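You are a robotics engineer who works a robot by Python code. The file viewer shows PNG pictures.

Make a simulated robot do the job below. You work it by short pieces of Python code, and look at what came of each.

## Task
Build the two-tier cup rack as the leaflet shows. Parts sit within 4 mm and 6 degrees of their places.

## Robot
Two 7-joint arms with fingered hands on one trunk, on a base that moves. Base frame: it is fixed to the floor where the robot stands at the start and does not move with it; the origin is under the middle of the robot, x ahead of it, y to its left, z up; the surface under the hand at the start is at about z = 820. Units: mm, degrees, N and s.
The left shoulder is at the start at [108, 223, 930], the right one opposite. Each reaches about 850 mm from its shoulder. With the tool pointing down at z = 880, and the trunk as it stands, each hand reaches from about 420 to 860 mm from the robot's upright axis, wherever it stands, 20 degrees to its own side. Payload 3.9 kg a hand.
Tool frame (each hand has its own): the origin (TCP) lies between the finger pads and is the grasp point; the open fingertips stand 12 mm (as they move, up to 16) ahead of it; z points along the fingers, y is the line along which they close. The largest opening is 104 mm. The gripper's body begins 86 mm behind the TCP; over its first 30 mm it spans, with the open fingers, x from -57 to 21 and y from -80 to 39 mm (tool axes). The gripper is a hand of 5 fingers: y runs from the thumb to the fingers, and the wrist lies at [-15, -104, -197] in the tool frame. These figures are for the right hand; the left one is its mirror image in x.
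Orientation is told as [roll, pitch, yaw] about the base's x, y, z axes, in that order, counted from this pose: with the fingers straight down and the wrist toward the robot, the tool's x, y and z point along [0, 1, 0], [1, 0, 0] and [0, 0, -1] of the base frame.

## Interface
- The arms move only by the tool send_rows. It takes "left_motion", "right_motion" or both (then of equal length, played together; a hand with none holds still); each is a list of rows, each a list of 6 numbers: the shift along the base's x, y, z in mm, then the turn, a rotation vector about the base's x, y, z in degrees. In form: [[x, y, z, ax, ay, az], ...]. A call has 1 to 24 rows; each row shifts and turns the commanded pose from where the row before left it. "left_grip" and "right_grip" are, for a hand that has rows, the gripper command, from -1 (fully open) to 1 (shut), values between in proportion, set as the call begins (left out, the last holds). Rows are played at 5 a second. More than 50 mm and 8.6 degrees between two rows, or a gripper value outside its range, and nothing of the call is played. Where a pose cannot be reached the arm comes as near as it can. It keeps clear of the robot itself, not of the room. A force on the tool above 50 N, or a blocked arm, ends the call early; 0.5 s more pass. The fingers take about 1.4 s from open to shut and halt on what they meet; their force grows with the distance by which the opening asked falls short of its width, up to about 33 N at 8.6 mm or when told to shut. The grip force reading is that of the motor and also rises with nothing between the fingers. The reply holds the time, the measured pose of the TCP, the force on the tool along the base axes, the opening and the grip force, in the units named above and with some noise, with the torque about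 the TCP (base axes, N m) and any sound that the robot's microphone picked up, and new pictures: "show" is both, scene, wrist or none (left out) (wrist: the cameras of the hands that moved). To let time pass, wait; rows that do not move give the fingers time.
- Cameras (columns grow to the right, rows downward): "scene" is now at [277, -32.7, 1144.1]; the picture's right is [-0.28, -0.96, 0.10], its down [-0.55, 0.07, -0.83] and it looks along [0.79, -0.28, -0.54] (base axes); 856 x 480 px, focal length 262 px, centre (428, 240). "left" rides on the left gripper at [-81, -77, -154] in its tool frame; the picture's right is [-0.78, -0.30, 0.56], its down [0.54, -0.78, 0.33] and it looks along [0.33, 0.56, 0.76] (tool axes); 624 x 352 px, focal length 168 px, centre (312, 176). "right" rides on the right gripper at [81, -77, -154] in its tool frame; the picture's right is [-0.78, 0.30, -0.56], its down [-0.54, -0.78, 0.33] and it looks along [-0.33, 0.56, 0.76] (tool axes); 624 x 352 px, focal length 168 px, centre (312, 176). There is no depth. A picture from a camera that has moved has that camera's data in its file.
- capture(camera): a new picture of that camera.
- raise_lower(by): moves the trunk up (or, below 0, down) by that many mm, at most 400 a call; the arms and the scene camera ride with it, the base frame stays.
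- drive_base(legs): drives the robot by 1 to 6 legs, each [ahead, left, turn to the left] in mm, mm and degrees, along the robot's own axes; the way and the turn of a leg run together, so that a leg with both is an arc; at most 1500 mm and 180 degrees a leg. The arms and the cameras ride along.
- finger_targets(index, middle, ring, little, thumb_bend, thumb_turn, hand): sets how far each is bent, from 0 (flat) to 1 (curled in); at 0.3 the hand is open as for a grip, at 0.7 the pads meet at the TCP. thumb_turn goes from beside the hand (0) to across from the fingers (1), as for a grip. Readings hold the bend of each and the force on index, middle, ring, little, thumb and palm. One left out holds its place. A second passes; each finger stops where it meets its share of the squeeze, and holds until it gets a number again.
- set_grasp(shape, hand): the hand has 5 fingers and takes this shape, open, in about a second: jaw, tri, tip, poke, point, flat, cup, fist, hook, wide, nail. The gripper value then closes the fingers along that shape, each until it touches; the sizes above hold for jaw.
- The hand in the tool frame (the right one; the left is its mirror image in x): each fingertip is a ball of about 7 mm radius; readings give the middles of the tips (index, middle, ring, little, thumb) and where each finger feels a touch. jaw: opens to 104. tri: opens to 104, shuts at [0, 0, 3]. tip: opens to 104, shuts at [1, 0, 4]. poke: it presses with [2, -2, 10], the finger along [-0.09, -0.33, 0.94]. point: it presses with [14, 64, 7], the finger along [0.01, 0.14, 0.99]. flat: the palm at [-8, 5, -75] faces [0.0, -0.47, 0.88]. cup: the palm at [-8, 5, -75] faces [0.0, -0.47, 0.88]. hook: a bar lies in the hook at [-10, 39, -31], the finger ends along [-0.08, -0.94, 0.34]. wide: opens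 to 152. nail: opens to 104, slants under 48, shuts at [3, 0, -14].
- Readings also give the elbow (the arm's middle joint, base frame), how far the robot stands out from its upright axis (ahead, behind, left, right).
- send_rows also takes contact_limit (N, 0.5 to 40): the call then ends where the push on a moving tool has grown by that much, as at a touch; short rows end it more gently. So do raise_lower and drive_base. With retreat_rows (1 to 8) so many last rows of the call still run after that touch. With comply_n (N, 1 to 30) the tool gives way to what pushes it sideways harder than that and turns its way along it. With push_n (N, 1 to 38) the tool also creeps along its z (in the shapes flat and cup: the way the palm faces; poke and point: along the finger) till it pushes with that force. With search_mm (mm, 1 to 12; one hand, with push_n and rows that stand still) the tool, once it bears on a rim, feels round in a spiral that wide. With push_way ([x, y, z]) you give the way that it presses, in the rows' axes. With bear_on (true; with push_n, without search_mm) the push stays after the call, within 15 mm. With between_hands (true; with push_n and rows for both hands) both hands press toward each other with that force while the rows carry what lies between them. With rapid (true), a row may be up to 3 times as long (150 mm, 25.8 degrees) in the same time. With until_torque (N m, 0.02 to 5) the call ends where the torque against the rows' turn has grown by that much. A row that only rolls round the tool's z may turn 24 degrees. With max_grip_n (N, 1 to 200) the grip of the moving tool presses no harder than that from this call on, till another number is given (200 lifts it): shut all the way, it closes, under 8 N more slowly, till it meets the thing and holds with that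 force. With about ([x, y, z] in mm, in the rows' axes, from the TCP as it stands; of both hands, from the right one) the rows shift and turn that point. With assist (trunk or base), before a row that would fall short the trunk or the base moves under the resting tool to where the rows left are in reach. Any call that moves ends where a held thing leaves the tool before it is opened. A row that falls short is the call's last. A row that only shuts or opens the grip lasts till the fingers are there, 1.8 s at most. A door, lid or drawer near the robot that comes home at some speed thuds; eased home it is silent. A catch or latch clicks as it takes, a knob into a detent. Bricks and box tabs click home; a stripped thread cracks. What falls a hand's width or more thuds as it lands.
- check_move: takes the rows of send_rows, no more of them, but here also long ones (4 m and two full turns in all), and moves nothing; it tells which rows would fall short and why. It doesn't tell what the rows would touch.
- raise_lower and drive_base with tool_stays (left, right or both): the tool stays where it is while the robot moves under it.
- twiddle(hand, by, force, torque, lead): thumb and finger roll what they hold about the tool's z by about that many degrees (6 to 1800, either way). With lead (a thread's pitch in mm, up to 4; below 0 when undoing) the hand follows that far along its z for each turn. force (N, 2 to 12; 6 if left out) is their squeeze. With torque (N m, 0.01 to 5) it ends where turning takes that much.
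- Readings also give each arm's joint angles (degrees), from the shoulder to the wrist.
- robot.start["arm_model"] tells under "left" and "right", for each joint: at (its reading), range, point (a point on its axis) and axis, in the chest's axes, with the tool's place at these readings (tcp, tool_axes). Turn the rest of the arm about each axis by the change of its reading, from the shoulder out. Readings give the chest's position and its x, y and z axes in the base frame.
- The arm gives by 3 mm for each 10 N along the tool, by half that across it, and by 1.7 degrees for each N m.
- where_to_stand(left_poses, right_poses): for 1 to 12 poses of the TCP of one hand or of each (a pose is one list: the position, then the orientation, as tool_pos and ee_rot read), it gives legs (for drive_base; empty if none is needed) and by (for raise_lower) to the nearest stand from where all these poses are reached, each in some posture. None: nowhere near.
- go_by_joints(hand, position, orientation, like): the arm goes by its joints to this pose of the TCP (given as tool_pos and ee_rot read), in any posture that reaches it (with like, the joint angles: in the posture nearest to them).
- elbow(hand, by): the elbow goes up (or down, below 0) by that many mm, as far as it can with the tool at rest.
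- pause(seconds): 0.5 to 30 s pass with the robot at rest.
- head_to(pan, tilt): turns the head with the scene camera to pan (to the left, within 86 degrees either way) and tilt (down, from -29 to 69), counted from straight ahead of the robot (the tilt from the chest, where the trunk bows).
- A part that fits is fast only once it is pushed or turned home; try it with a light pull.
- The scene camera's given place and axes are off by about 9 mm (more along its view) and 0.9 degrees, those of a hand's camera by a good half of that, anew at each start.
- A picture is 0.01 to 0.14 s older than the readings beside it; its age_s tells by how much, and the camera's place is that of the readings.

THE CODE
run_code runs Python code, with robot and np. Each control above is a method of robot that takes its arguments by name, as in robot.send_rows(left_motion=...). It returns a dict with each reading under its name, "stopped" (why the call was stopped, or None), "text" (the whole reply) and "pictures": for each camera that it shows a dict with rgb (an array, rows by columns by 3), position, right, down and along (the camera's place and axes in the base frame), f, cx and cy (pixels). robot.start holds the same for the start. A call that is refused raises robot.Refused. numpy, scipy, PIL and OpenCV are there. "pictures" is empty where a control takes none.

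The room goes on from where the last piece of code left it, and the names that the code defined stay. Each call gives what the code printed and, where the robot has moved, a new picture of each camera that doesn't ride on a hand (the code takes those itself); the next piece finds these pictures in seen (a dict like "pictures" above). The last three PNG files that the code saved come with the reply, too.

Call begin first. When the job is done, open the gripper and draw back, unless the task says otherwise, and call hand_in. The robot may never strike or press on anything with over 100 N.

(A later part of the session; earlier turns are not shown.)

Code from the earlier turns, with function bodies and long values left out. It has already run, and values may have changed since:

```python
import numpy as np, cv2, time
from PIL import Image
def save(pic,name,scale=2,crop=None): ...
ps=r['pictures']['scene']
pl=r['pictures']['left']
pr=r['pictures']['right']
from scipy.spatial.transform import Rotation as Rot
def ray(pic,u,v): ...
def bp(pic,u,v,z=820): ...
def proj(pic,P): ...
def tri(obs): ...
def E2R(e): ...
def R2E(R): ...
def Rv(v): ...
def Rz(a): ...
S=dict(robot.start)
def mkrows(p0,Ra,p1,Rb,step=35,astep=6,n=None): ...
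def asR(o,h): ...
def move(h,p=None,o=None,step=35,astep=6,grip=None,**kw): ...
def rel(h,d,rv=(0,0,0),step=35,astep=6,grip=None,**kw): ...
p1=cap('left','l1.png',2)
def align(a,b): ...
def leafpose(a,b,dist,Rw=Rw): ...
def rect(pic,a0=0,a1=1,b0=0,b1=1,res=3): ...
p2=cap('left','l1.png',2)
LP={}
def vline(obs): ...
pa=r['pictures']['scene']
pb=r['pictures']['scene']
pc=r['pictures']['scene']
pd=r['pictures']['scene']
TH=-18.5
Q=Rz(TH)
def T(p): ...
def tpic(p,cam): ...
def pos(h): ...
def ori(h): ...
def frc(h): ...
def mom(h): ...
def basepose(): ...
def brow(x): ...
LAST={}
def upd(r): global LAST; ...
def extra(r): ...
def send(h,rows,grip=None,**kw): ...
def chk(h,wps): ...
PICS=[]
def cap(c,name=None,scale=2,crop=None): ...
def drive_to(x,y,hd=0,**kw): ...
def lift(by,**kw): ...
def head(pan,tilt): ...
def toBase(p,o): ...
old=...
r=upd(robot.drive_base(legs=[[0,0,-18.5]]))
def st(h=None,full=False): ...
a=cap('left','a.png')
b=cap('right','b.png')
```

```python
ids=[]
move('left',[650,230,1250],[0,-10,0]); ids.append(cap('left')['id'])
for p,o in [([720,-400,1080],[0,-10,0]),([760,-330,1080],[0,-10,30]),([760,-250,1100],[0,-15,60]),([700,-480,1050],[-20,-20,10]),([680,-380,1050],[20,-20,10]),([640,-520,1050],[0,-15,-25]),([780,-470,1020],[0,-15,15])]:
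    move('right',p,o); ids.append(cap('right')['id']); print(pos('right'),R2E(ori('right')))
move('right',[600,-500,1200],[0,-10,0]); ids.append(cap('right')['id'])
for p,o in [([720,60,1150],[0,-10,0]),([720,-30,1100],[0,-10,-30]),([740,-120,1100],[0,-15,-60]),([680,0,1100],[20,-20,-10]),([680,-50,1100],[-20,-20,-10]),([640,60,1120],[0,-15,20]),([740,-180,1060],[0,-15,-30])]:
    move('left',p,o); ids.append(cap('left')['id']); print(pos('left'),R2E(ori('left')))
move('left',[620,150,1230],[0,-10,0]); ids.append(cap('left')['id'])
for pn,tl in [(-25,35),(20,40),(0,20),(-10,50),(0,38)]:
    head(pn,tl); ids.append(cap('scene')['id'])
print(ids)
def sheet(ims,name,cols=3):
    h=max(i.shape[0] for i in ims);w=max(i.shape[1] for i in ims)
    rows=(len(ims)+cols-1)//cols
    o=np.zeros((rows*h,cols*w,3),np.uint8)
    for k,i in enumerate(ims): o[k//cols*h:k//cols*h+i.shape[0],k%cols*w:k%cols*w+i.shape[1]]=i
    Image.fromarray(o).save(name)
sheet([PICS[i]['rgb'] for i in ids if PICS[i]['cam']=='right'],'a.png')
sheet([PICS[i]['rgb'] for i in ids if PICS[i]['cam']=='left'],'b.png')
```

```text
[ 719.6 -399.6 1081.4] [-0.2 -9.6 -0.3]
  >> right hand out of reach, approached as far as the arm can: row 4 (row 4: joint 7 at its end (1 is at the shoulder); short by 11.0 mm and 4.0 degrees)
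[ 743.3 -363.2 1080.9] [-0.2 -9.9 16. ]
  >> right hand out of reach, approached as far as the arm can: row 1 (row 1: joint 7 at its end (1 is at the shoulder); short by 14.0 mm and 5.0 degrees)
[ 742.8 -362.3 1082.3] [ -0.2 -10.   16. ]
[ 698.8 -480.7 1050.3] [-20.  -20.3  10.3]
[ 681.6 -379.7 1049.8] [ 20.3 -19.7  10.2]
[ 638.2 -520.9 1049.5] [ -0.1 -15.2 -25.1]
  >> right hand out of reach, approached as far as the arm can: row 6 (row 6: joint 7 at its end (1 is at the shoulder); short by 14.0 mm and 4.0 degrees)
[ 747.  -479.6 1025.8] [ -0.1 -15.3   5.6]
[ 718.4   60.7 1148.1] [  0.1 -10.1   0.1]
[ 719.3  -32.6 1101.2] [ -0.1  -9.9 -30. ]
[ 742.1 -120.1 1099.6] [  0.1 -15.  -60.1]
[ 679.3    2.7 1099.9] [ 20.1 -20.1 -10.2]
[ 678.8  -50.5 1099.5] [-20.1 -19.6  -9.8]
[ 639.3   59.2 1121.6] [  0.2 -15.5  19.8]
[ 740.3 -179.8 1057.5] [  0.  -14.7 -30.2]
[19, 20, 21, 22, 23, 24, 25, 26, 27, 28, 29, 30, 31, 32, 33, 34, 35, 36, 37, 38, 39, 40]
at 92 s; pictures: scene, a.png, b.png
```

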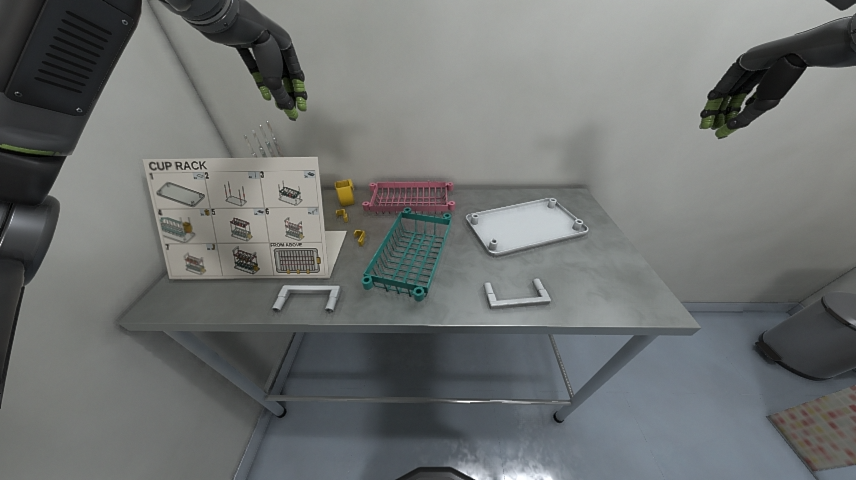

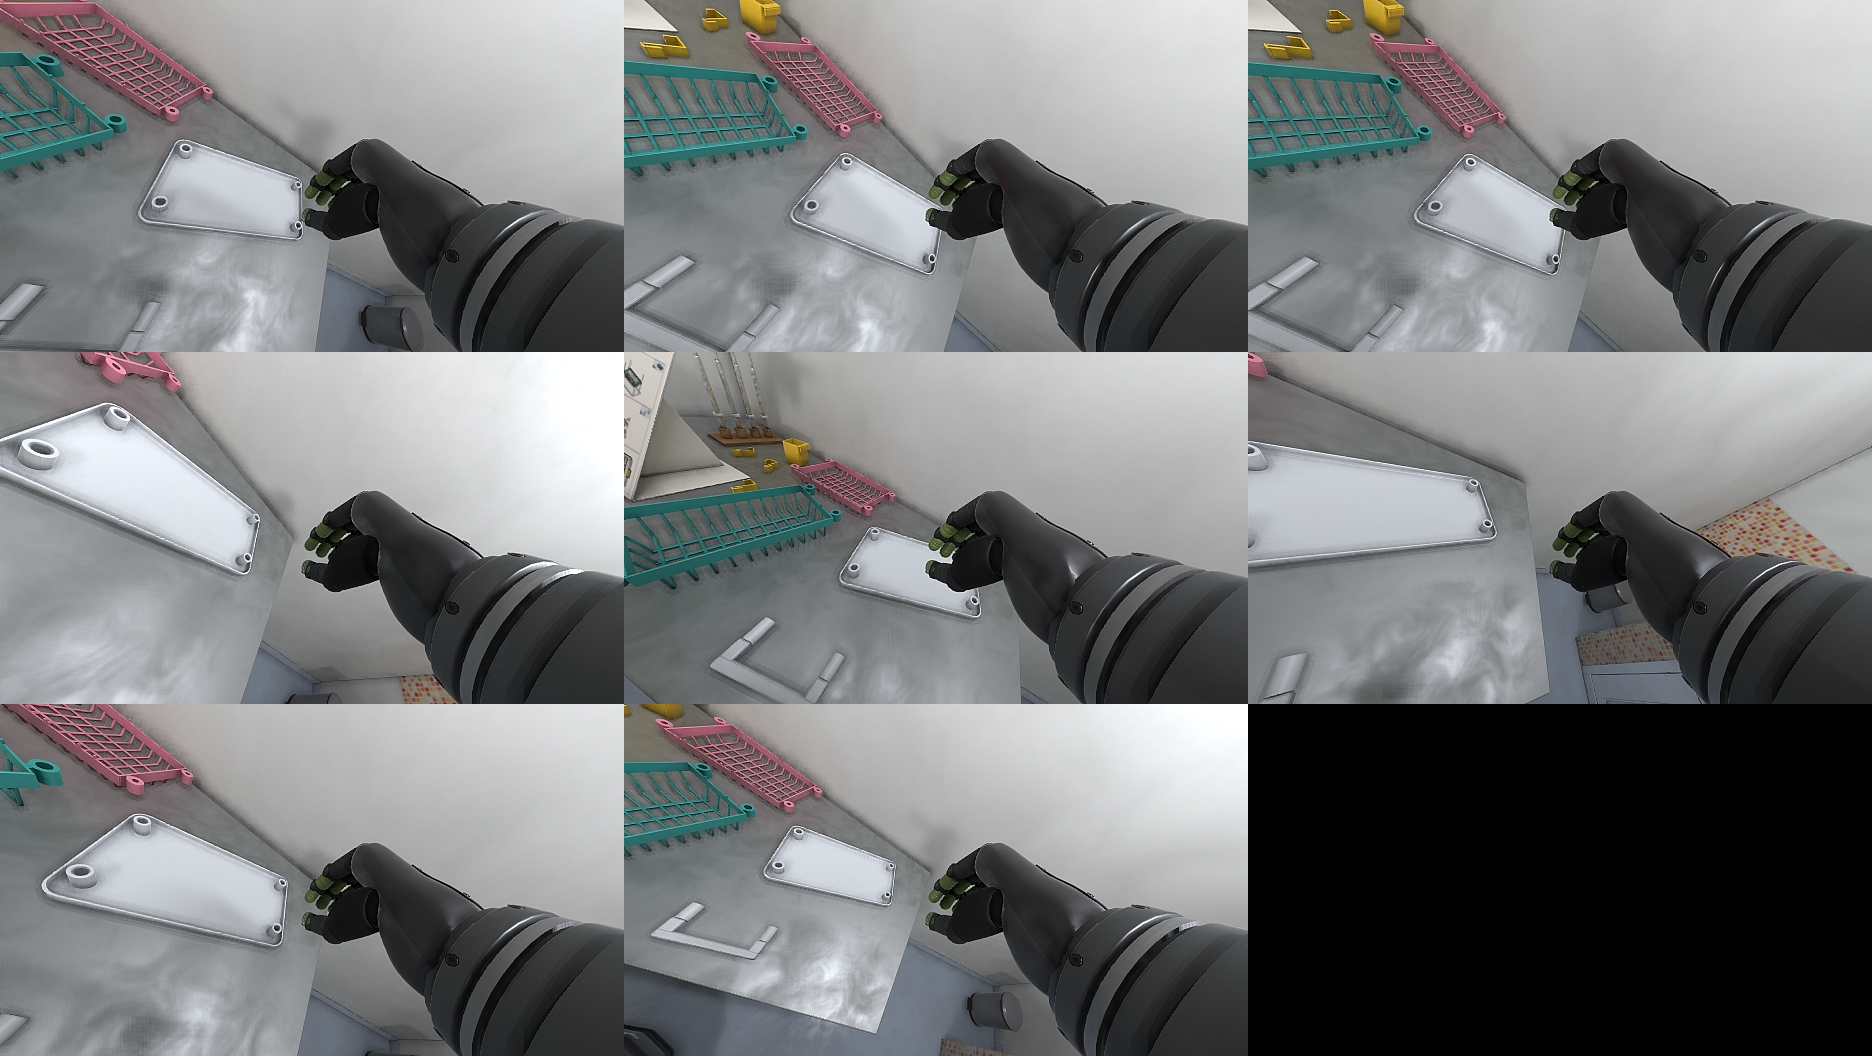

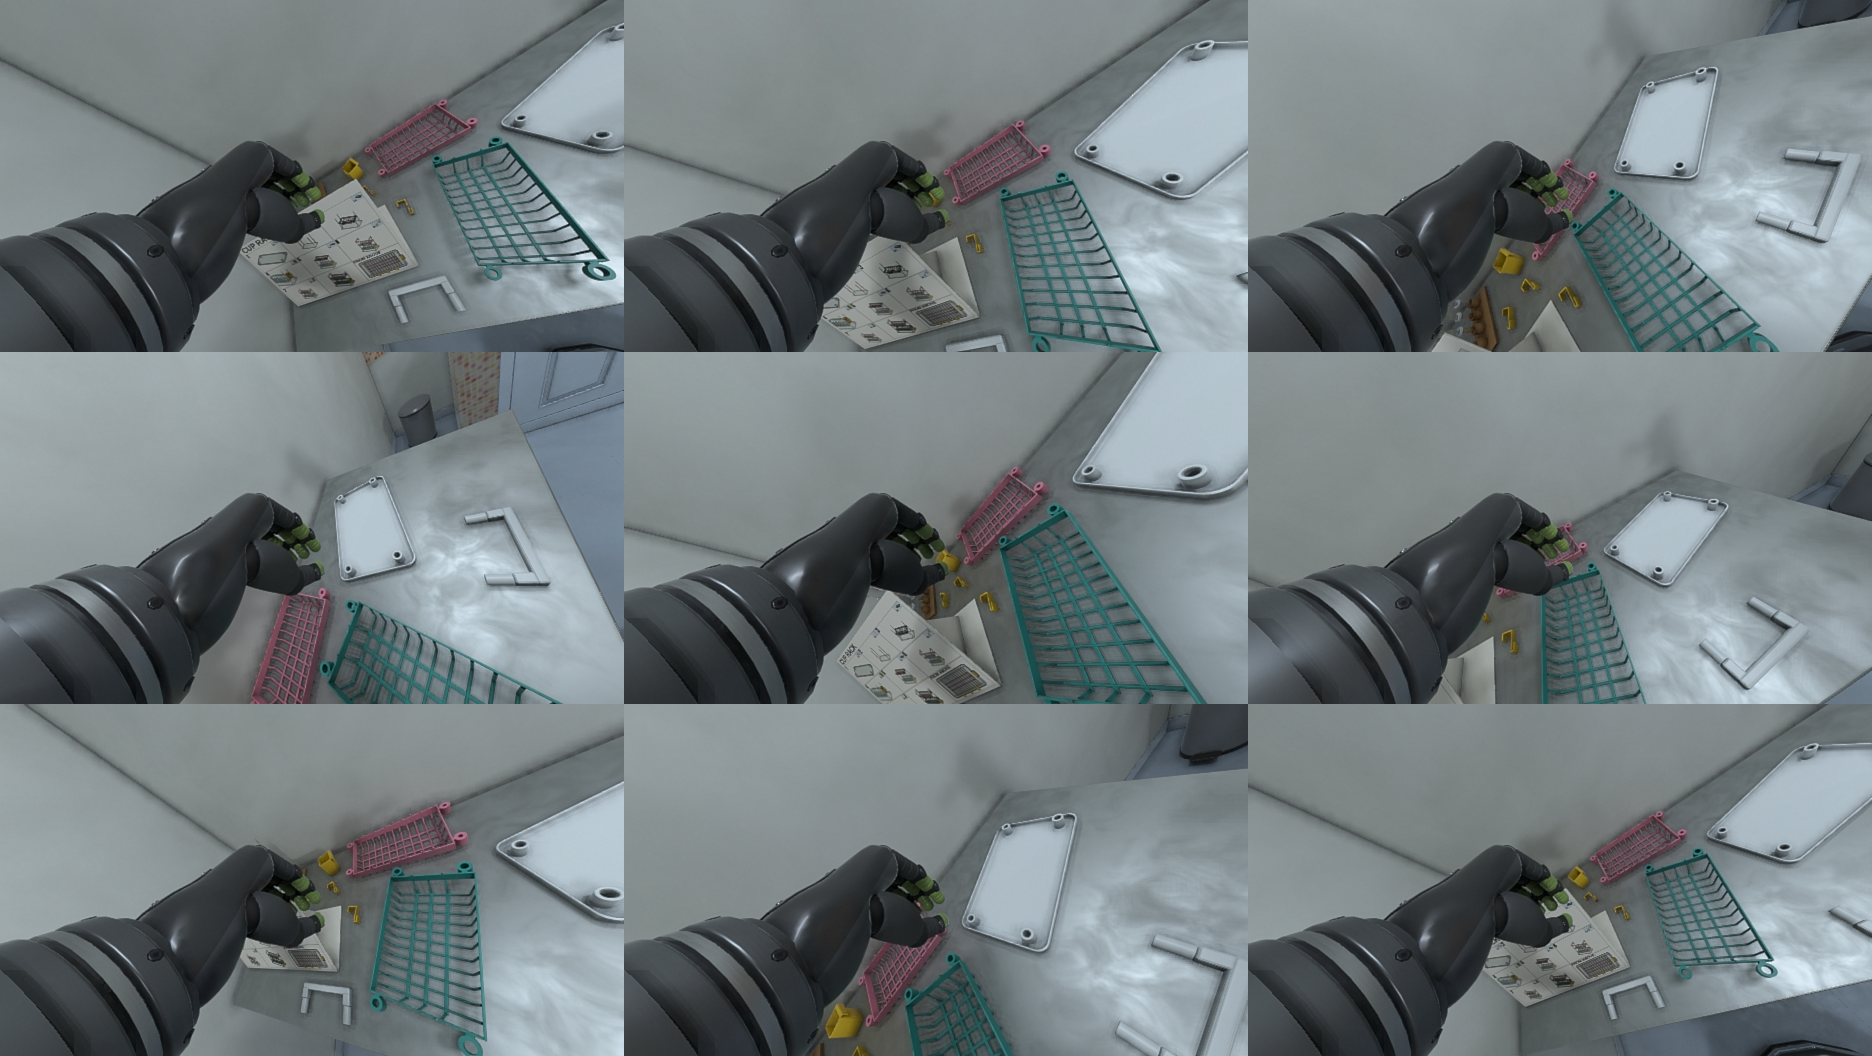

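```python
I=PICS
RING={}
def t3(*o):
    P,e=tri([(I[i],u,v) for i,u,v in o]);return P
RING['tFL']=t3((18,161,173),(19,602,134),(28,548,177),(40,493,241))
RING['tBL']=t3((18,183,128),(19,519,118),(28,468,148),(40,474,215))
RING['tBR']=t3((18,287,163.5),(28,580,45),(40,552,200))
RING['tFR']=t3((18,282.5,200.5),(29,452,72),(40,579,222))
RING['gFL']=t3((19,492,272),(40,367,279),(33,379,298))
RING['gFR']=t3((19,599,270),(40,420,291),(33,471,341))
RING['gBL']=t3((18,64,51.5),(19,438,159),(40,407,210))
RING['gBR']=t3((18,121,103.5),(19,496,140),(40,447,215))
RING['pFL']=t3((19,382,173),(40,367,204),(21,130,37))
RING['pBL']=t3((19,370,152),(40,373,184),(21,182,40))
RING['pFR']=t3((18,170.5,93),(19,473,121),(40,451,203))
RING['pBR']=t3((18,204.5,72),(19,443,102),(40,449,182))
for k,v in RING.items(): print(k,v)
def patch(pic,C,half=20,res=3,ax=None,interp=cv2.INTER_CUBIC):
    hx,hy=(half,half) if np.isscalar(half) else half
    a=np.arange(-hx*res,hx*res+1)/res;b=np.arange(-hy*res,hy*res+1)/res
    U,V=np.meshgrid(a,b)
    e1,e2=(np.array([0,-1.,0]),np.array([-1.,0,0])) if ax is None else ax
    P=np.asarray(C,float)+U[...,None]*e1+V[...,None]*e2
    uv=proj(pic,P).astype(np.float32)
    z=(P-pic['position'])@pic['along']
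    uv[z<1]=-10
    return cv2.remap(pic['rgb'],uv[...,0]-0.5,uv[...,1]-0.5,interp)
use=list(range(16,41))
sheet([patch(I[i],RING[k],20,2) for k in RING for i in use[1:23]],'a.png',22)
```

```text
tFL [ 731.9 -236.8  865.9]
tBL [ 848.7 -199.6  867.3]
tBR [ 920.8 -462.3  879.8]
tFR [ 807.2 -501.   875.9]
gFL [575.8  82.1 892.6]
gFR [542.8 -35.7 892.2]
gBL [840.7   4.9 895.5]
gBR [ 808.6 -113.   898.9]
pFL [911.5 146.3 869.5]
pBL [1023.8  140.6  876.6]
pFR [ 903.7 -133.2  878.6]
pBR [1025.1 -135.   883.2]
at 92 s; pictures: a.png
```

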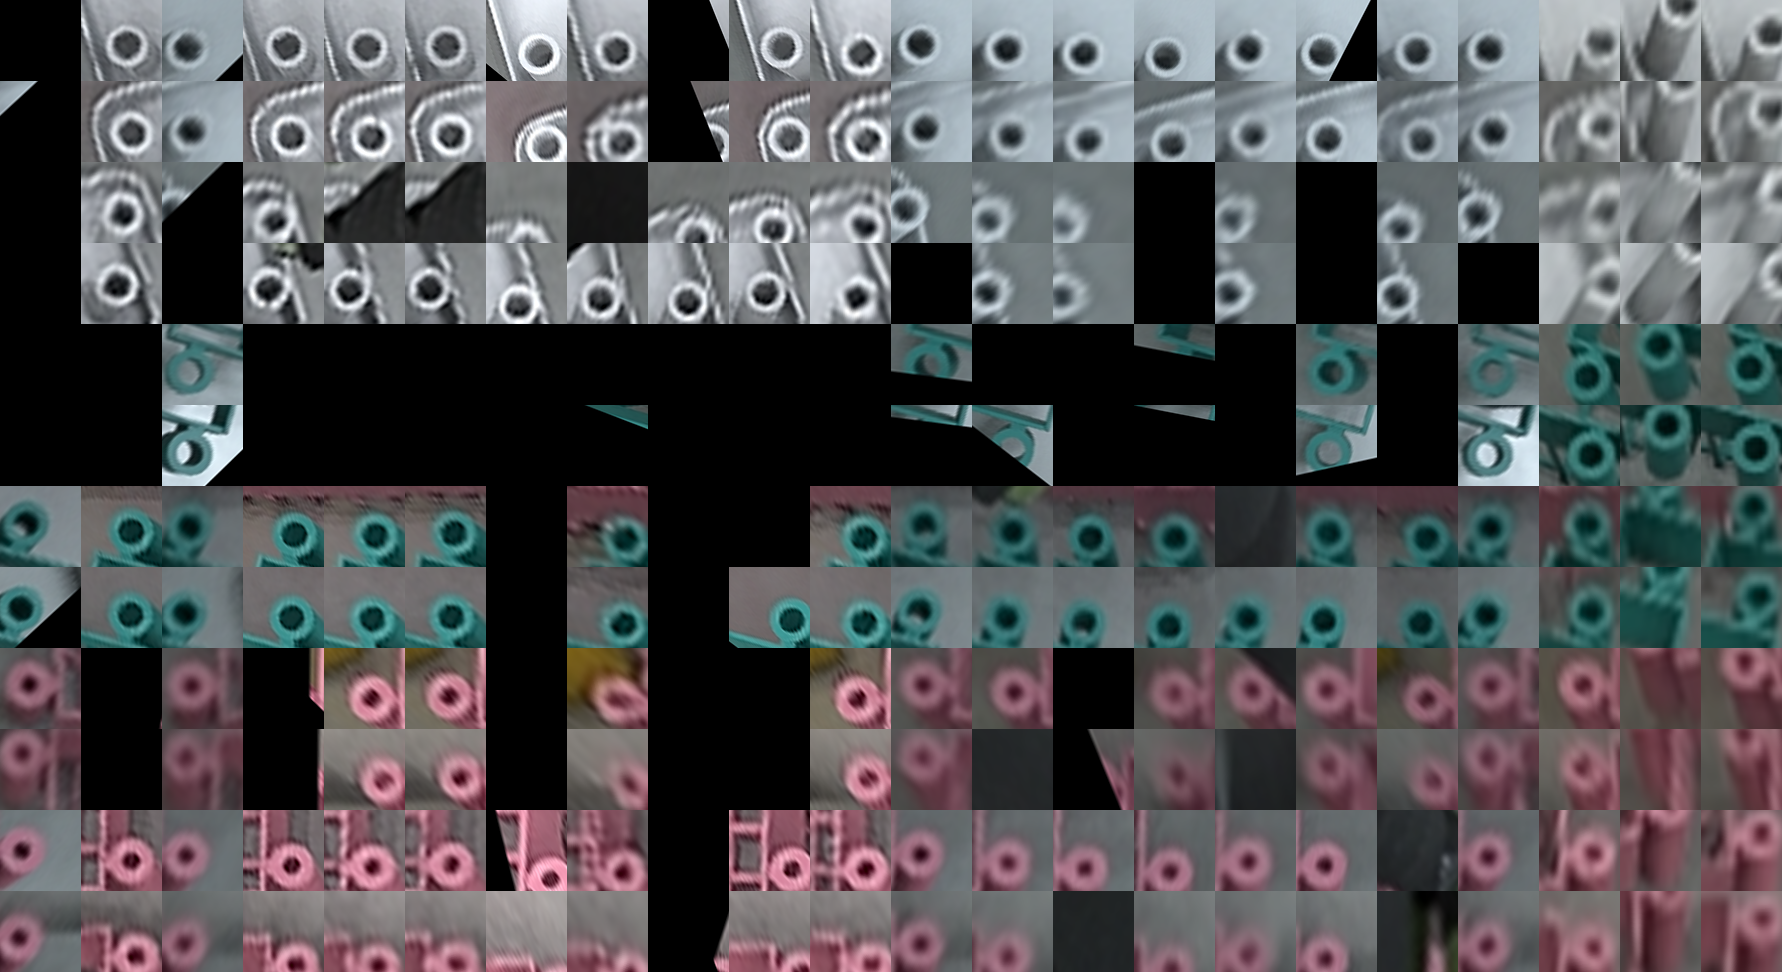

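```python
from scipy.optimize import least_squares
from scipy import ndimage as ndi
CAL={c:np.zeros(6) for c in('left','right','scene')}
def camR(p): 
    M=np.stack([p['right'],p['down'],p['along']],1);u,s,vt=np.linalg.svd(M);return u@vt
def corr(p,x=None):
    if 'raw' in p: p=p['raw']
    x=CAL[p['cam']] if x is None else x
    M=camR(p);q=dict(p);q['raw']=p
    q['position']=p['position']+M@x[:3];M2=M@Rv(x[3:6])
    q['right'],q['down'],q['along']=M2[:,0],M2[:,1],M2[:,2]
    return q
RAD={'t':(6.3,10),'g':(6.8,11.5),'p':(4.3,11.5)}
def findring(pic,C,ri,ro,half=24,res=3,search=12):
    im=patch(pic,C,half,res).astype(np.float32).max(2)
    if im.min()<=0 and (im==0).mean()>0.25: return None,0
    n=int((ro-0.7)*res);yy,xx=np.mgrid[-n:n+1,-n:n+1]/res;rr=np.hypot(xx,yy)
    t=1/(1+np.exp(-(rr-ri)*1.5));mask=(rr<=ro-0.7).astype(np.float32)
    t=(t-(t*mask).sum()/mask.sum())*mask;t/=np.sqrt((t**2).sum());N=mask.sum()
    num=cv2.filter2D(im,-1,t.astype(np.float32));m1=cv2.filter2D(im,-1,mask);m2=cv2.filter2D(im*im,-1,mask)
    sc=num/np.sqrt(np.maximum(m2-m1*m1/N,N*4))
    c=half*res;Y,X=np.mgrid[0:sc.shape[0],0:sc.shape[1]];sc[np.hypot(X-c,Y-c)>search*res]=-1
    j,i=np.unravel_index(sc.argmax(),sc.shape)
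    if sc[j,i]<0.3: return None,0
    def sub(a,b,c_): 
        d=a-2*b+c_;return 0 if d>=0 or min(a,c_)<=-1 else 0.5*(a-c_)/d
    di=sub(sc[j,i-1],sc[j,i],sc[j,i+1]);dj=sub(sc[j-1,i],sc[j,i],sc[j+1,i])
    P=np.asarray(C)+np.array([-(j+dj-c)/res,-(i+di-c)/res,0])
    return proj(pic,P),float(sc[j,i])
def detect(use,search,thr=0.75):
    obs=[]
    for i in use:
        p=corr(I[i])
        for k,C in RING.items():
            uv,s=findring(p,C,*RAD[k[0]],search=search)
            if uv is not None and s>thr and 4<uv[0]<2*p['cx']-4 and 4<uv[1]<2*p['cy']-4: obs.append((i,k,uv,s))
    return obs
def BA(obs,sp=0.4,sr=0.08):
    ks=list(RING);ims=sorted({o[0] for o in obs});cams=['left','right','scene']
    x0=np.r_[np.concatenate([CAL[c] for c in cams]),np.concatenate([RING[k] for k in ks]),np.zeros(6*len(ims))]
    def f(x):
        cal={c:x[6*i:6*i+6] for i,c in enumerate(cams)};P=x[18:18+3*len(ks)].reshape(-1,3);d=x[18+3*len(ks):].reshape(-1,6)
        pc={i:corr(I[i],cal[I[i]['cam']]+d[j]) for j,i in enumerate(ims)}
        r=np.concatenate([(proj(pc[i],P[ks.index(k)])-uv)/0.3 for i,k,uv,s in obs])
        r=np.sign(r)*np.sqrt(2*np.log1p(r*r/2)*2)/np.sqrt(2)
        pri=np.concatenate([cal[c]/np.array([5,5,5,.5,.5,.5])/(1.6 if c=='scene' else 1) for c in cams])
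        return np.r_[r,pri,(d/np.array([sp]*3+[sr]*3)).ravel(),(x[18:18+3*len(ks)]-x0[18:18+3*len(ks)])/50]
    s=least_squares(f,x0,max_nfev=25)
    x=s.x
    for i,c in enumerate(cams): CAL[c]=x[6*i:6*i+6].copy()
    for i,k in enumerate(ks): RING[k]=x[18+3*i:21+3*i].copy()
    cov=np.linalg.inv(s.jac.T@s.jac);sd=np.sqrt(np.diag(cov))
    print('rms',np.sqrt(np.mean(s.fun[:2*len(obs)]**2))*0.3,len(obs))
    for i,c in enumerate(cams): print(c,np.round(CAL[c],2).tolist(),np.round(sd[6*i:6*i+6],2).tolist())
    return dict(zip(ims,x[18+3*len(ks):].reshape(-1,6)))
use=list(range(16,36))
t0=time.time()
obs=detect(use,13); d=BA(obs)
obs=detect(use,4); d=BA(obs)
for k,v in RING.items(): print(k,v)
for i in d: print(i,I[i]['cam'],np.round(d[i],2).tolist(),sum(o[0]==i for o in obs))
for a in 'tgp': print([round(np.linalg.norm(RING[a+i]-RING[a+j]),1) for i,j in[('FL','FR'),('BL','BR'),('FL','BL'),('FR','BR'),('FL','BR'),('FR','BL')]])
print(time.time()-t0)
```

```text
rms 0.08384658468901932 133
left [-0.41, -0.68, -0.14, -0.6, -0.04, 0.14] [1.02, 1.11, 0.84, 0.11, 0.1, 0.08]
right [0.41, 2.33, -3.62, 0.03, 0.0, 0.15] [1.18, 1.22, 0.93, 0.12, 0.13, 0.1]
scene [-5.51, 7.9, 1.22, -0.67, -0.37, 0.14] [5.47, 4.67, 6.43, 0.34, 0.41, 0.48]
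rms 0.07900332737015729 158
left [-0.26, -0.52, -0.26, -0.59, -0.05, 0.14] [0.94, 1.06, 0.8, 0.11, 0.09, 0.08]
right [0.23, 2.65, -3.55, 0.06, 0.01, 0.15] [1.14, 1.08, 0.91, 0.11, 0.12, 0.09]
scene [-3.71, 10.41, 7.73, -0.45, -0.53, 0.65] [3.13, 3.51, 2.21, 0.24, 0.24, 0.18]
tFL [ 730.1 -235.5  851.9]
tBL [ 848.6 -199.1  852. ]
tBR [ 932.7 -471.3  851.6]
tFR [ 814.3 -507.9  851.2]
gFL [569.   88.5 884.4]
gFR [534.5 -31.1 886.4]
gBL [842.7  11.7 884.4]
gBR [ 809.5 -107.7  884.6]
pFL [912.3 155.2 862.3]
pBL [1035.9  152.8  862.9]
pFR [ 907.7 -128.6  862.5]
pBR [1031.8 -130.8  862.5]
16 scene [-0.01, 0.03, 0.02, -0.0, -0.01, 0.01] 10
17 left [-0.07, 0.11, 0.08, -0.02, -0.04, 0.03] 6
18 right [0.12, 0.13, -0.04, -0.03, 0.04, -0.02] 8
19 left [-0.02, -0.08, -0.05, 0.02, 0.01, -0.04] 8
20 right [0.18, 0.09, 0.01, -0.04, 0.05, 0.02] 8
21 right [0.16, -0.09, 0.06, 0.06, 0.03, 0.02] 9
22 right [0.1, 0.16, 0.0, -0.01, 0.02, -0.03] 9
23 right [-0.17, -0.2, 0.01, 0.04, -0.06, 0.01] 6
24 right [-0.16, 0.01, -0.2, -0.02, -0.06, 0.01] 9
25 right [-0.02, -0.05, -0.01, 0.01, -0.01, 0.0] 2
26 right [-0.0, 0.14, 0.12, -0.04, 0.02, -0.02] 7
27 right [-0.21, -0.18, 0.02, 0.02, -0.02, 0.01] 10
28 left [0.17, 0.18, -0.14, -0.05, 0.06, 0.02] 9
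29 left [-0.03, 0.34, -0.24, -0.09, 0.01, 0.01] 9
30 left [0.01, -0.25, 0.14, 0.09, -0.0, -0.01] 7
31 left [0.05, -0.01, 0.19, -0.0, 0.0, 0.0] 8
32 left [-0.04, 0.18, 0.02, -0.06, -0.01, 0.03] 8
33 left [-0.0, -0.32, -0.04, 0.08, 0.01, -0.07] 8
34 left [-0.05, -0.14, -0.06, 0.04, -0.01, 0.06] 8
35 left [-0.02, -0.01, 0.09, -0.03, -0.04, -0.03] 9
[np.float64(285.1), np.float64(284.9), np.float64(123.9), np.float64(123.9), np.float64(310.9), np.float64(310.6)]
[np.float64(124.5), np.float64(124.0), np.float64(284.2), np.float64(285.4), np.float64(310.3), np.float64(311.1)]
[np.float64(283.8), np.float64(283.7), np.float64(123.7), np.float64(124.2), np.float64(310.0), np.float64(309.3)]
23.3825626373291
at 92 s; pictures: none, as the robot has not moved
```

```python
AM=robot.start['arm_model']
def chest():
    return T(S['chest position']), Q.T@np.array(S['chest axes']).T
def fk(h,q,ch=None,links=False):
    m=AM[h];R=np.eye(3);t=np.zeros(3);L=[]
    for j in range(7):
        a=np.array(m['axis'][j]);p=np.array(m['point'][j]);L.append(R@p+t)
        Rj=Rv(a/np.linalg.norm(a)*(q[j]-m['at'][j]));tj=p-Rj@p
        t=R@tj+t;R=R@Rj
    P=R@np.array(m['tcp'])+t;Rt=R@np.array(m['tool_axes']).T
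    cp,cR=chest() if ch is None else ch
    if links: return cR@P+cp,cR@Rt,[cR@l+cp for l in L]
    return cR@P+cp,cR@Rt
for h in('left','right'):
    P,R_,L=fk(h,S[h+'_joint angles'],links=True);print(P,pos(h),R2E(R_),R2E(ori(h)),L[3],T(S[h+'_elbow']))
def ik(h,p,o,q0=None,ch=None,w=0.02):
    R=o if np.shape(o)==(3,3) else E2R(o)
    q0=np.array(S[h+'_joint angles'] if q0 is None else q0,float);rg=np.array(AM[h]['range'])
    def f(q):
        P,Rt=fk(h,q,ch);return np.r_[P-p,np.degrees(Rot.from_matrix(Rt@R.T).as_rotvec())*3,(q-q0)*w]
    s=least_squares(f,np.clip(q0,rg[:,0]+2.1,rg[:,1]-2.1),bounds=(rg[:,0]+2,rg[:,1]-2),max_nfev=60)
    return s.x,np.linalg.norm(s.fun[:6])
def gbj(h,p,o,like=None):
    P,E=toBase(p,o);kw={} if like is None else dict(like=[float(v) for v in like])
    r=upd(robot.go_by_joints(hand=h,position=P,orientation=E,**kw));extra(r);return r
def cap(c,name=None,scale=2,crop=None,wait=True):
    if wait: upd(robot.pause(seconds=0.5))
    p=tpic(robot.capture(camera=c)['pictures'][c],c)
    if c!='scene': p['tp']=pos(c);p['tR']=ori(c)
    p['base']=basepose();p['id']=len(PICS);PICS.append(p)
    if name: save(p,name,scale,crop)
    return corr(p)
def G(i): return corr(I[i])
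move('right',[600,-380,1250],[0,-40,0]); st('right')
q,e=ik('right',[600,-380,1250],[0,-40,0],[114,30,-50,70,60,-70,22]);print(q,e)
try:
    gbj('right',[600,-380,1250],[0,-40,0],q)
except robot.Refused as ex_: print(ex_)
st('right')
```

```text
[ 620.5  151.2 1232.8] [ 622.3  149.2 1232.6] [ -0.2 -10.1   0.2] [-0.1 -9.9  0.2] [ 356.   354.4 1207.7] [ 356.9  350.2 1210.2]
[ 599.4 -499.3 1201.8] [ 602.1 -501.5 1200.1] [  0.  -10.1   0. ] [  0.1 -10.    0. ] [ 208.9 -582.7 1225.4] [ 208.5 -583.8 1225.1]
right pos [ 597.8 -379.6 1253.7] rot [ -0.4 -40.    0.2] F [-0.3 -0.2 -0.8] M [-0.01, -0.01, 0.03] w 9.9 gf 0.0 ff [0.1, 0.1, 0.1, 0.0, 0.0, 0.0] J [ 124.   73.  -90.  118. -126.   60. -126.] elb [ 196. -594. 1218.]
[ 91.8  69.8 -53.3 116.8  51.1 -67.   46.9] 0.015889746687854197
right pos [ 601.  -380.6 1249.3] rot [  0.3 -39.9  -0.1] F [-0.   0.6 -0.8] M [0.02, 0.04, -0.04] w 9.9 gf 0.0 ff [0.0, 0.0, 0.0, 0.0, 0.0, 0.0] J [ 94.  70. -54. 117.  52. -68.  47.] elb [ 224. -584. 1170.]
at 99 s; pictures: scene
```

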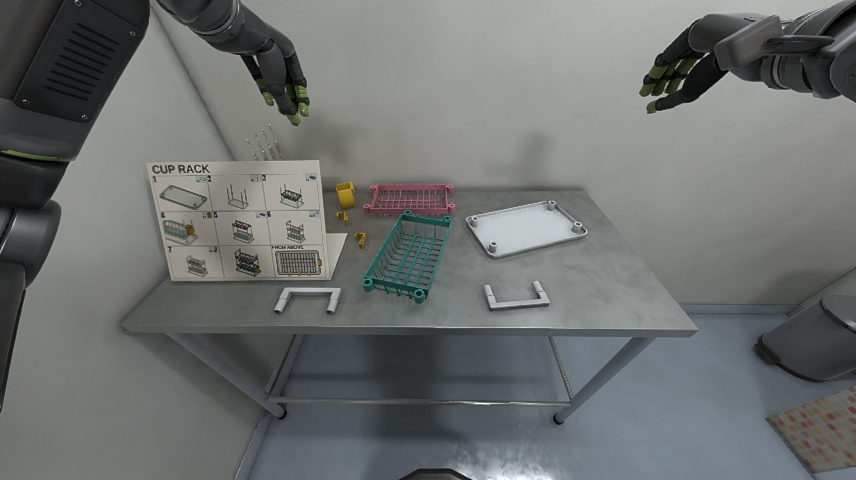

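```python
s=cap('scene')
for z in (50,100,150,200,250,300):
    print(z,'nose scene',bp(s,435,468,z)-[basepose()[0],basepose()[1],0],'nose left',Q@bp(G(0),475,289,z),'rail',bp(s,430,403,z),bp(G(11),470,470,z))
print(G(11)['cam'],[I[i]['cam'] for i in range(16)])
for u,v in [(121,324),(697,331),(584,191),(170,279),(400,329)]: print(bp(s,u,v,820))
print('feet',bp(s,280,416,0),bp(s,559,423,0))
```

```text
50 nose scene [280.1  -4.4  50. ] nose left [254.  -49.7  50. ] rail [570.1 -47.   50. ] [ 578.2 -159.    50. ]
100 nose scene [273.7  -4.2 100. ] nose left [262.9 -48.1 100. ] rail [555.3 -47.5 100. ] [ 564.1 -148.9  100. ]
150 nose scene [267.2  -3.9 150. ] nose left [271.7 -46.5 150. ] rail [540.5 -47.9 150. ] [ 550.1 -138.8  150. ]
200 nose scene [260.8  -3.7 200. ] nose left [280.6 -44.9 200. ] rail [525.7 -48.4 200. ] [ 536.  -128.7  200. ]
250 nose scene [254.3  -3.4 250. ] nose left [289.4 -43.2 250. ] rail [510.9 -48.8 250. ] [ 521.9 -118.6  250. ]
300 nose scene [247.9  -3.2 300. ] nose left [298.2 -41.6 300. ] rail [496.1 -49.3 300. ] [ 507.8 -108.5  300. ]
scene ['left', 'left', 'left', 'left', 'left', 'left', 'left', 'left', 'left', 'left', 'right', 'scene', 'scene', 'scene', 'scene', 'scene']
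[505.1 656.  820. ]
[ 478.8 -633.5  820. ]
[1057.9 -645.5  820. ]
[638.4 641.6 820. ]
[488.   12.2 820. ]
feet [535.5 623.3   0. ] [ 506.7 -604.7    0. ]
at 99 s; pictures: scene
```

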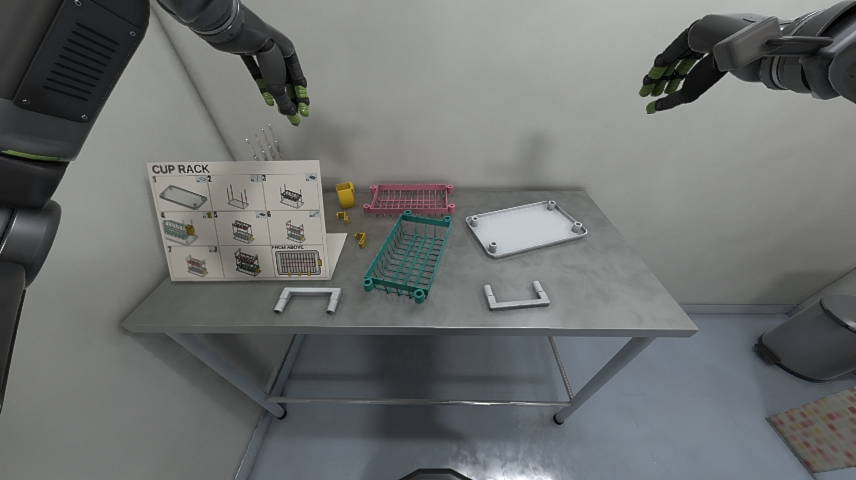

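```python
move('left',[560,300,1300],[0,-20,0])
drive_to(160,20,0)
chk('right',[([800,-120,1150],[0,-20,30]),([860,60,1080],[0,-20,60])])
move('right',[800,-120,1150],[0,-20,30]); a=cap('right','a.png');print(a['id'])
move('right',[880,40,1080],[0,-20,60]); b=cap('right','b.png');print(b['id']); st()
```

```text
base [156.7  20.3   0. ]
every row is in reach
42
  >> right hand out of reach, approached as far as the arm can: row 6 (row 6: the arm is stretched; short by 7.0 mm and 1.0 degrees)
43
left pos [ 645.4  383.4 1298.5] rot [ -0.2 -20.1  -0.2] F [-0.4 -1.1  0. ] M [0.02, 0.02, 0.02] w 10.1 gf 0.0 ff [0.0, 0.1, 0.1, 0.0, 0.1, 0.0] J [108.  61. -48.  97.  71. -95.  28.] elb [ 346.  521. 1208.]
right pos [ 877.6   36.8 1083.1] rot [  0.4 -20.   58.9] F [ 0.   0.  -0.3] M [0.04, 0.01, 0.01] w 9.9 gf 0.0 ff [0.0, 0.0, 0.0, 0.0, 0.1, 0.1] J [ 99.  -6. -48.   6.  95. -63. -56.] elb [ 505. -156. 1197.]
at 107 s; pictures: scene, a.png, b.png
```

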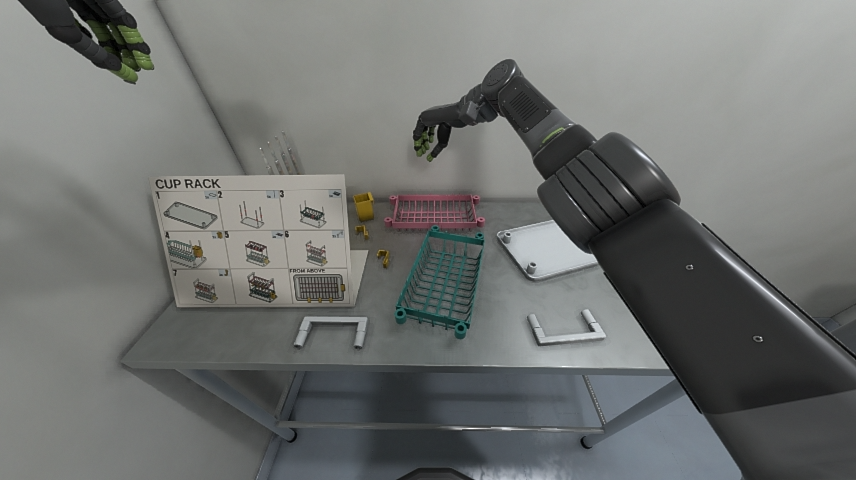

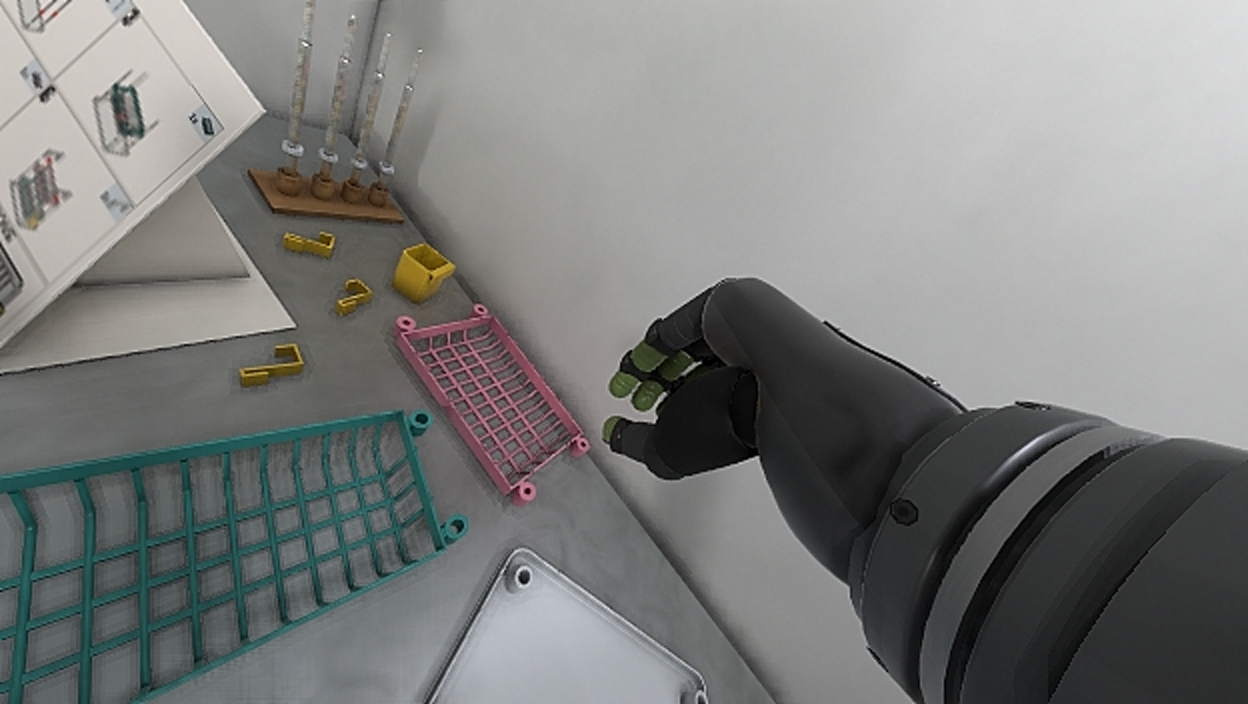

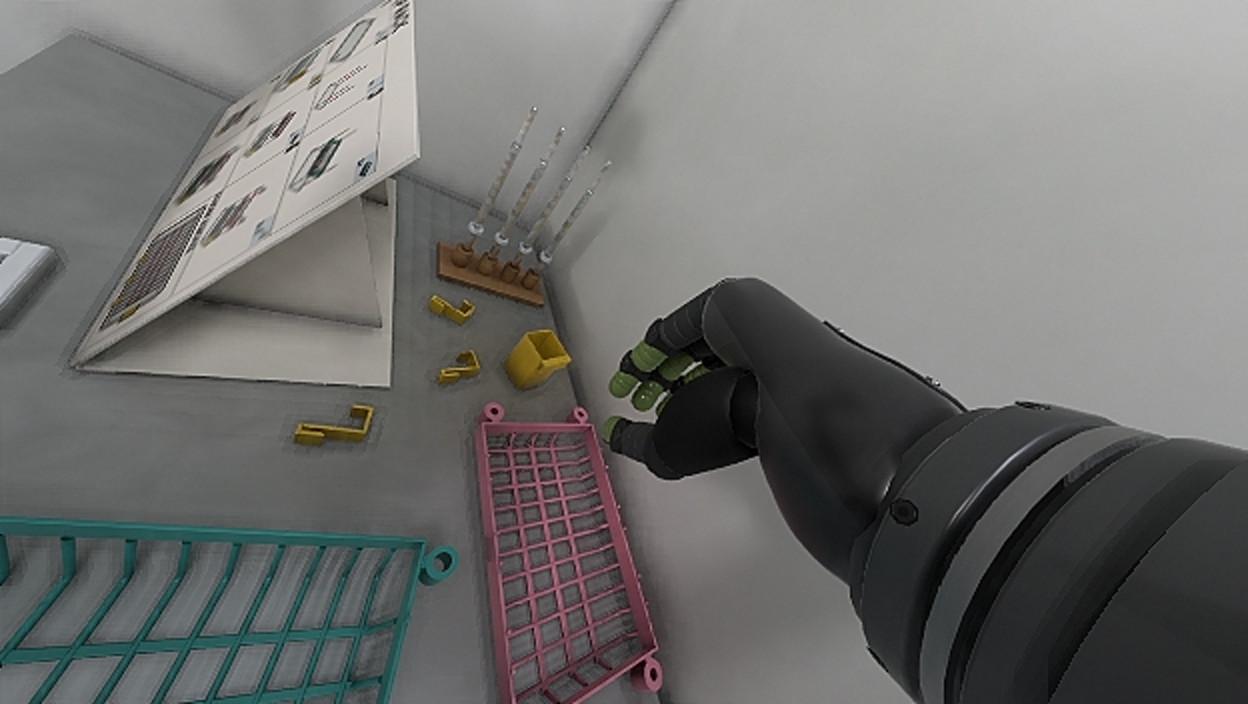

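```python
def ringcheck(p,keys=None,search=8):
    out={}
    for k in (keys or RING):
        uv,s=findring(p,RING[k],*RAD[k[0]],search=search)
        if uv is not None and s>0.75:
            out[k]=bp(p,*uv,RING[k][2])-RING[k]
    print({k:np.round(v[:2],1).tolist() for k,v in out.items()})
    return out
ringcheck(G(42));ringcheck(G(43));s=cap('scene');ringcheck(s)
def t3(*o,sc=1):
    P,e=tri([(G(i),u/sc,v/sc) for i,u,v in o]);print(P,e);return P
print('collars')
t3((42,293,148),(43,476,229),(17,667,486),sc=2)
t3((42,328,156),(43,502,239),(17,662,462),sc=2)
t3((42,360,162),(43,526,248),(17,658,441),sc=2)
t3((42,387,169),(43,546,257),(17,654,423),sc=2)
print('tops')
t3((43,534,107),(s['id'],520,296),sc=2)
t3((42,353,15),(43,562,127),(s['id'],538,284),sc=2)
t3((42,390,34),(43,587,146),(s['id'],553,274),sc=2)
t3((42,421,47),(43,610,160),(s['id'],566,265),sc=2)
print('leaflet TR'); t3((42,266,110),(43,420,158),(17,831,458),sc=2)
sheet([patch(G(i),[950,410,970],(130,170),2.5,ax=(np.array([1.,0,0]),np.array([0,0,-1.]))) for i in (42,43)],'a.png',2)
sheet([patch(G(i),[880,260,835],(150,170),3) for i in (43,17)],'b.png',2)
```

```text
{'tBL': [-0.3, -1.4], 'gBL': [-0.0, -0.5], 'gBR': [0.2, -1.1], 'pFL': [0.2, -0.1], 'pBL': [0.1, -0.4], 'pFR': [-0.2, -1.0], 'pBR': [-0.0, -1.2]}
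{'gBL': [1.1, -0.7], 'pFL': [1.0, -0.4], 'pBL': [1.1, -0.5], 'pBR': [1.3, -1.2]}
{'tFL': [0.8, -0.6], 'tBL': [0.6, -0.3], 'gFL': [0.2, 0.1], 'gFR': [0.5, 0.3], 'gBL': [0.5, -0.0], 'gBR': [0.3, 0.0], 'pFL': [-0.2, 0.4], 'pBL': [-1.0, -0.0], 'pFR': [0.3, -0.1], 'pBR': [-0.2, -0.1]}
collars
[905.9 442.6 903.7] [0.9 0.8 0.1]
[946.2 440.5 904.1] [1.4 0.4 1. ]
[985.7 436.9 906.4] [0.8 0.8 0.1]
[1026.2  437.3  903.1] [0.9 0.8 0.1]
tops
[ 904.   443.5 1092.3] [0.3 0.3]
[ 942.8  439.  1093.1] [1.  0.3 0.8]
[ 984.3  438.7 1091.7] [2.2 0.4 2. ]
[1024.   438.2 1093.1] [4.2 1.2 5.3]
leaflet TR
[ 777.6  205.3 1085.1] [1.1 1.3 1.4]
at 108 s; pictures: scene, a.png, b.png
```

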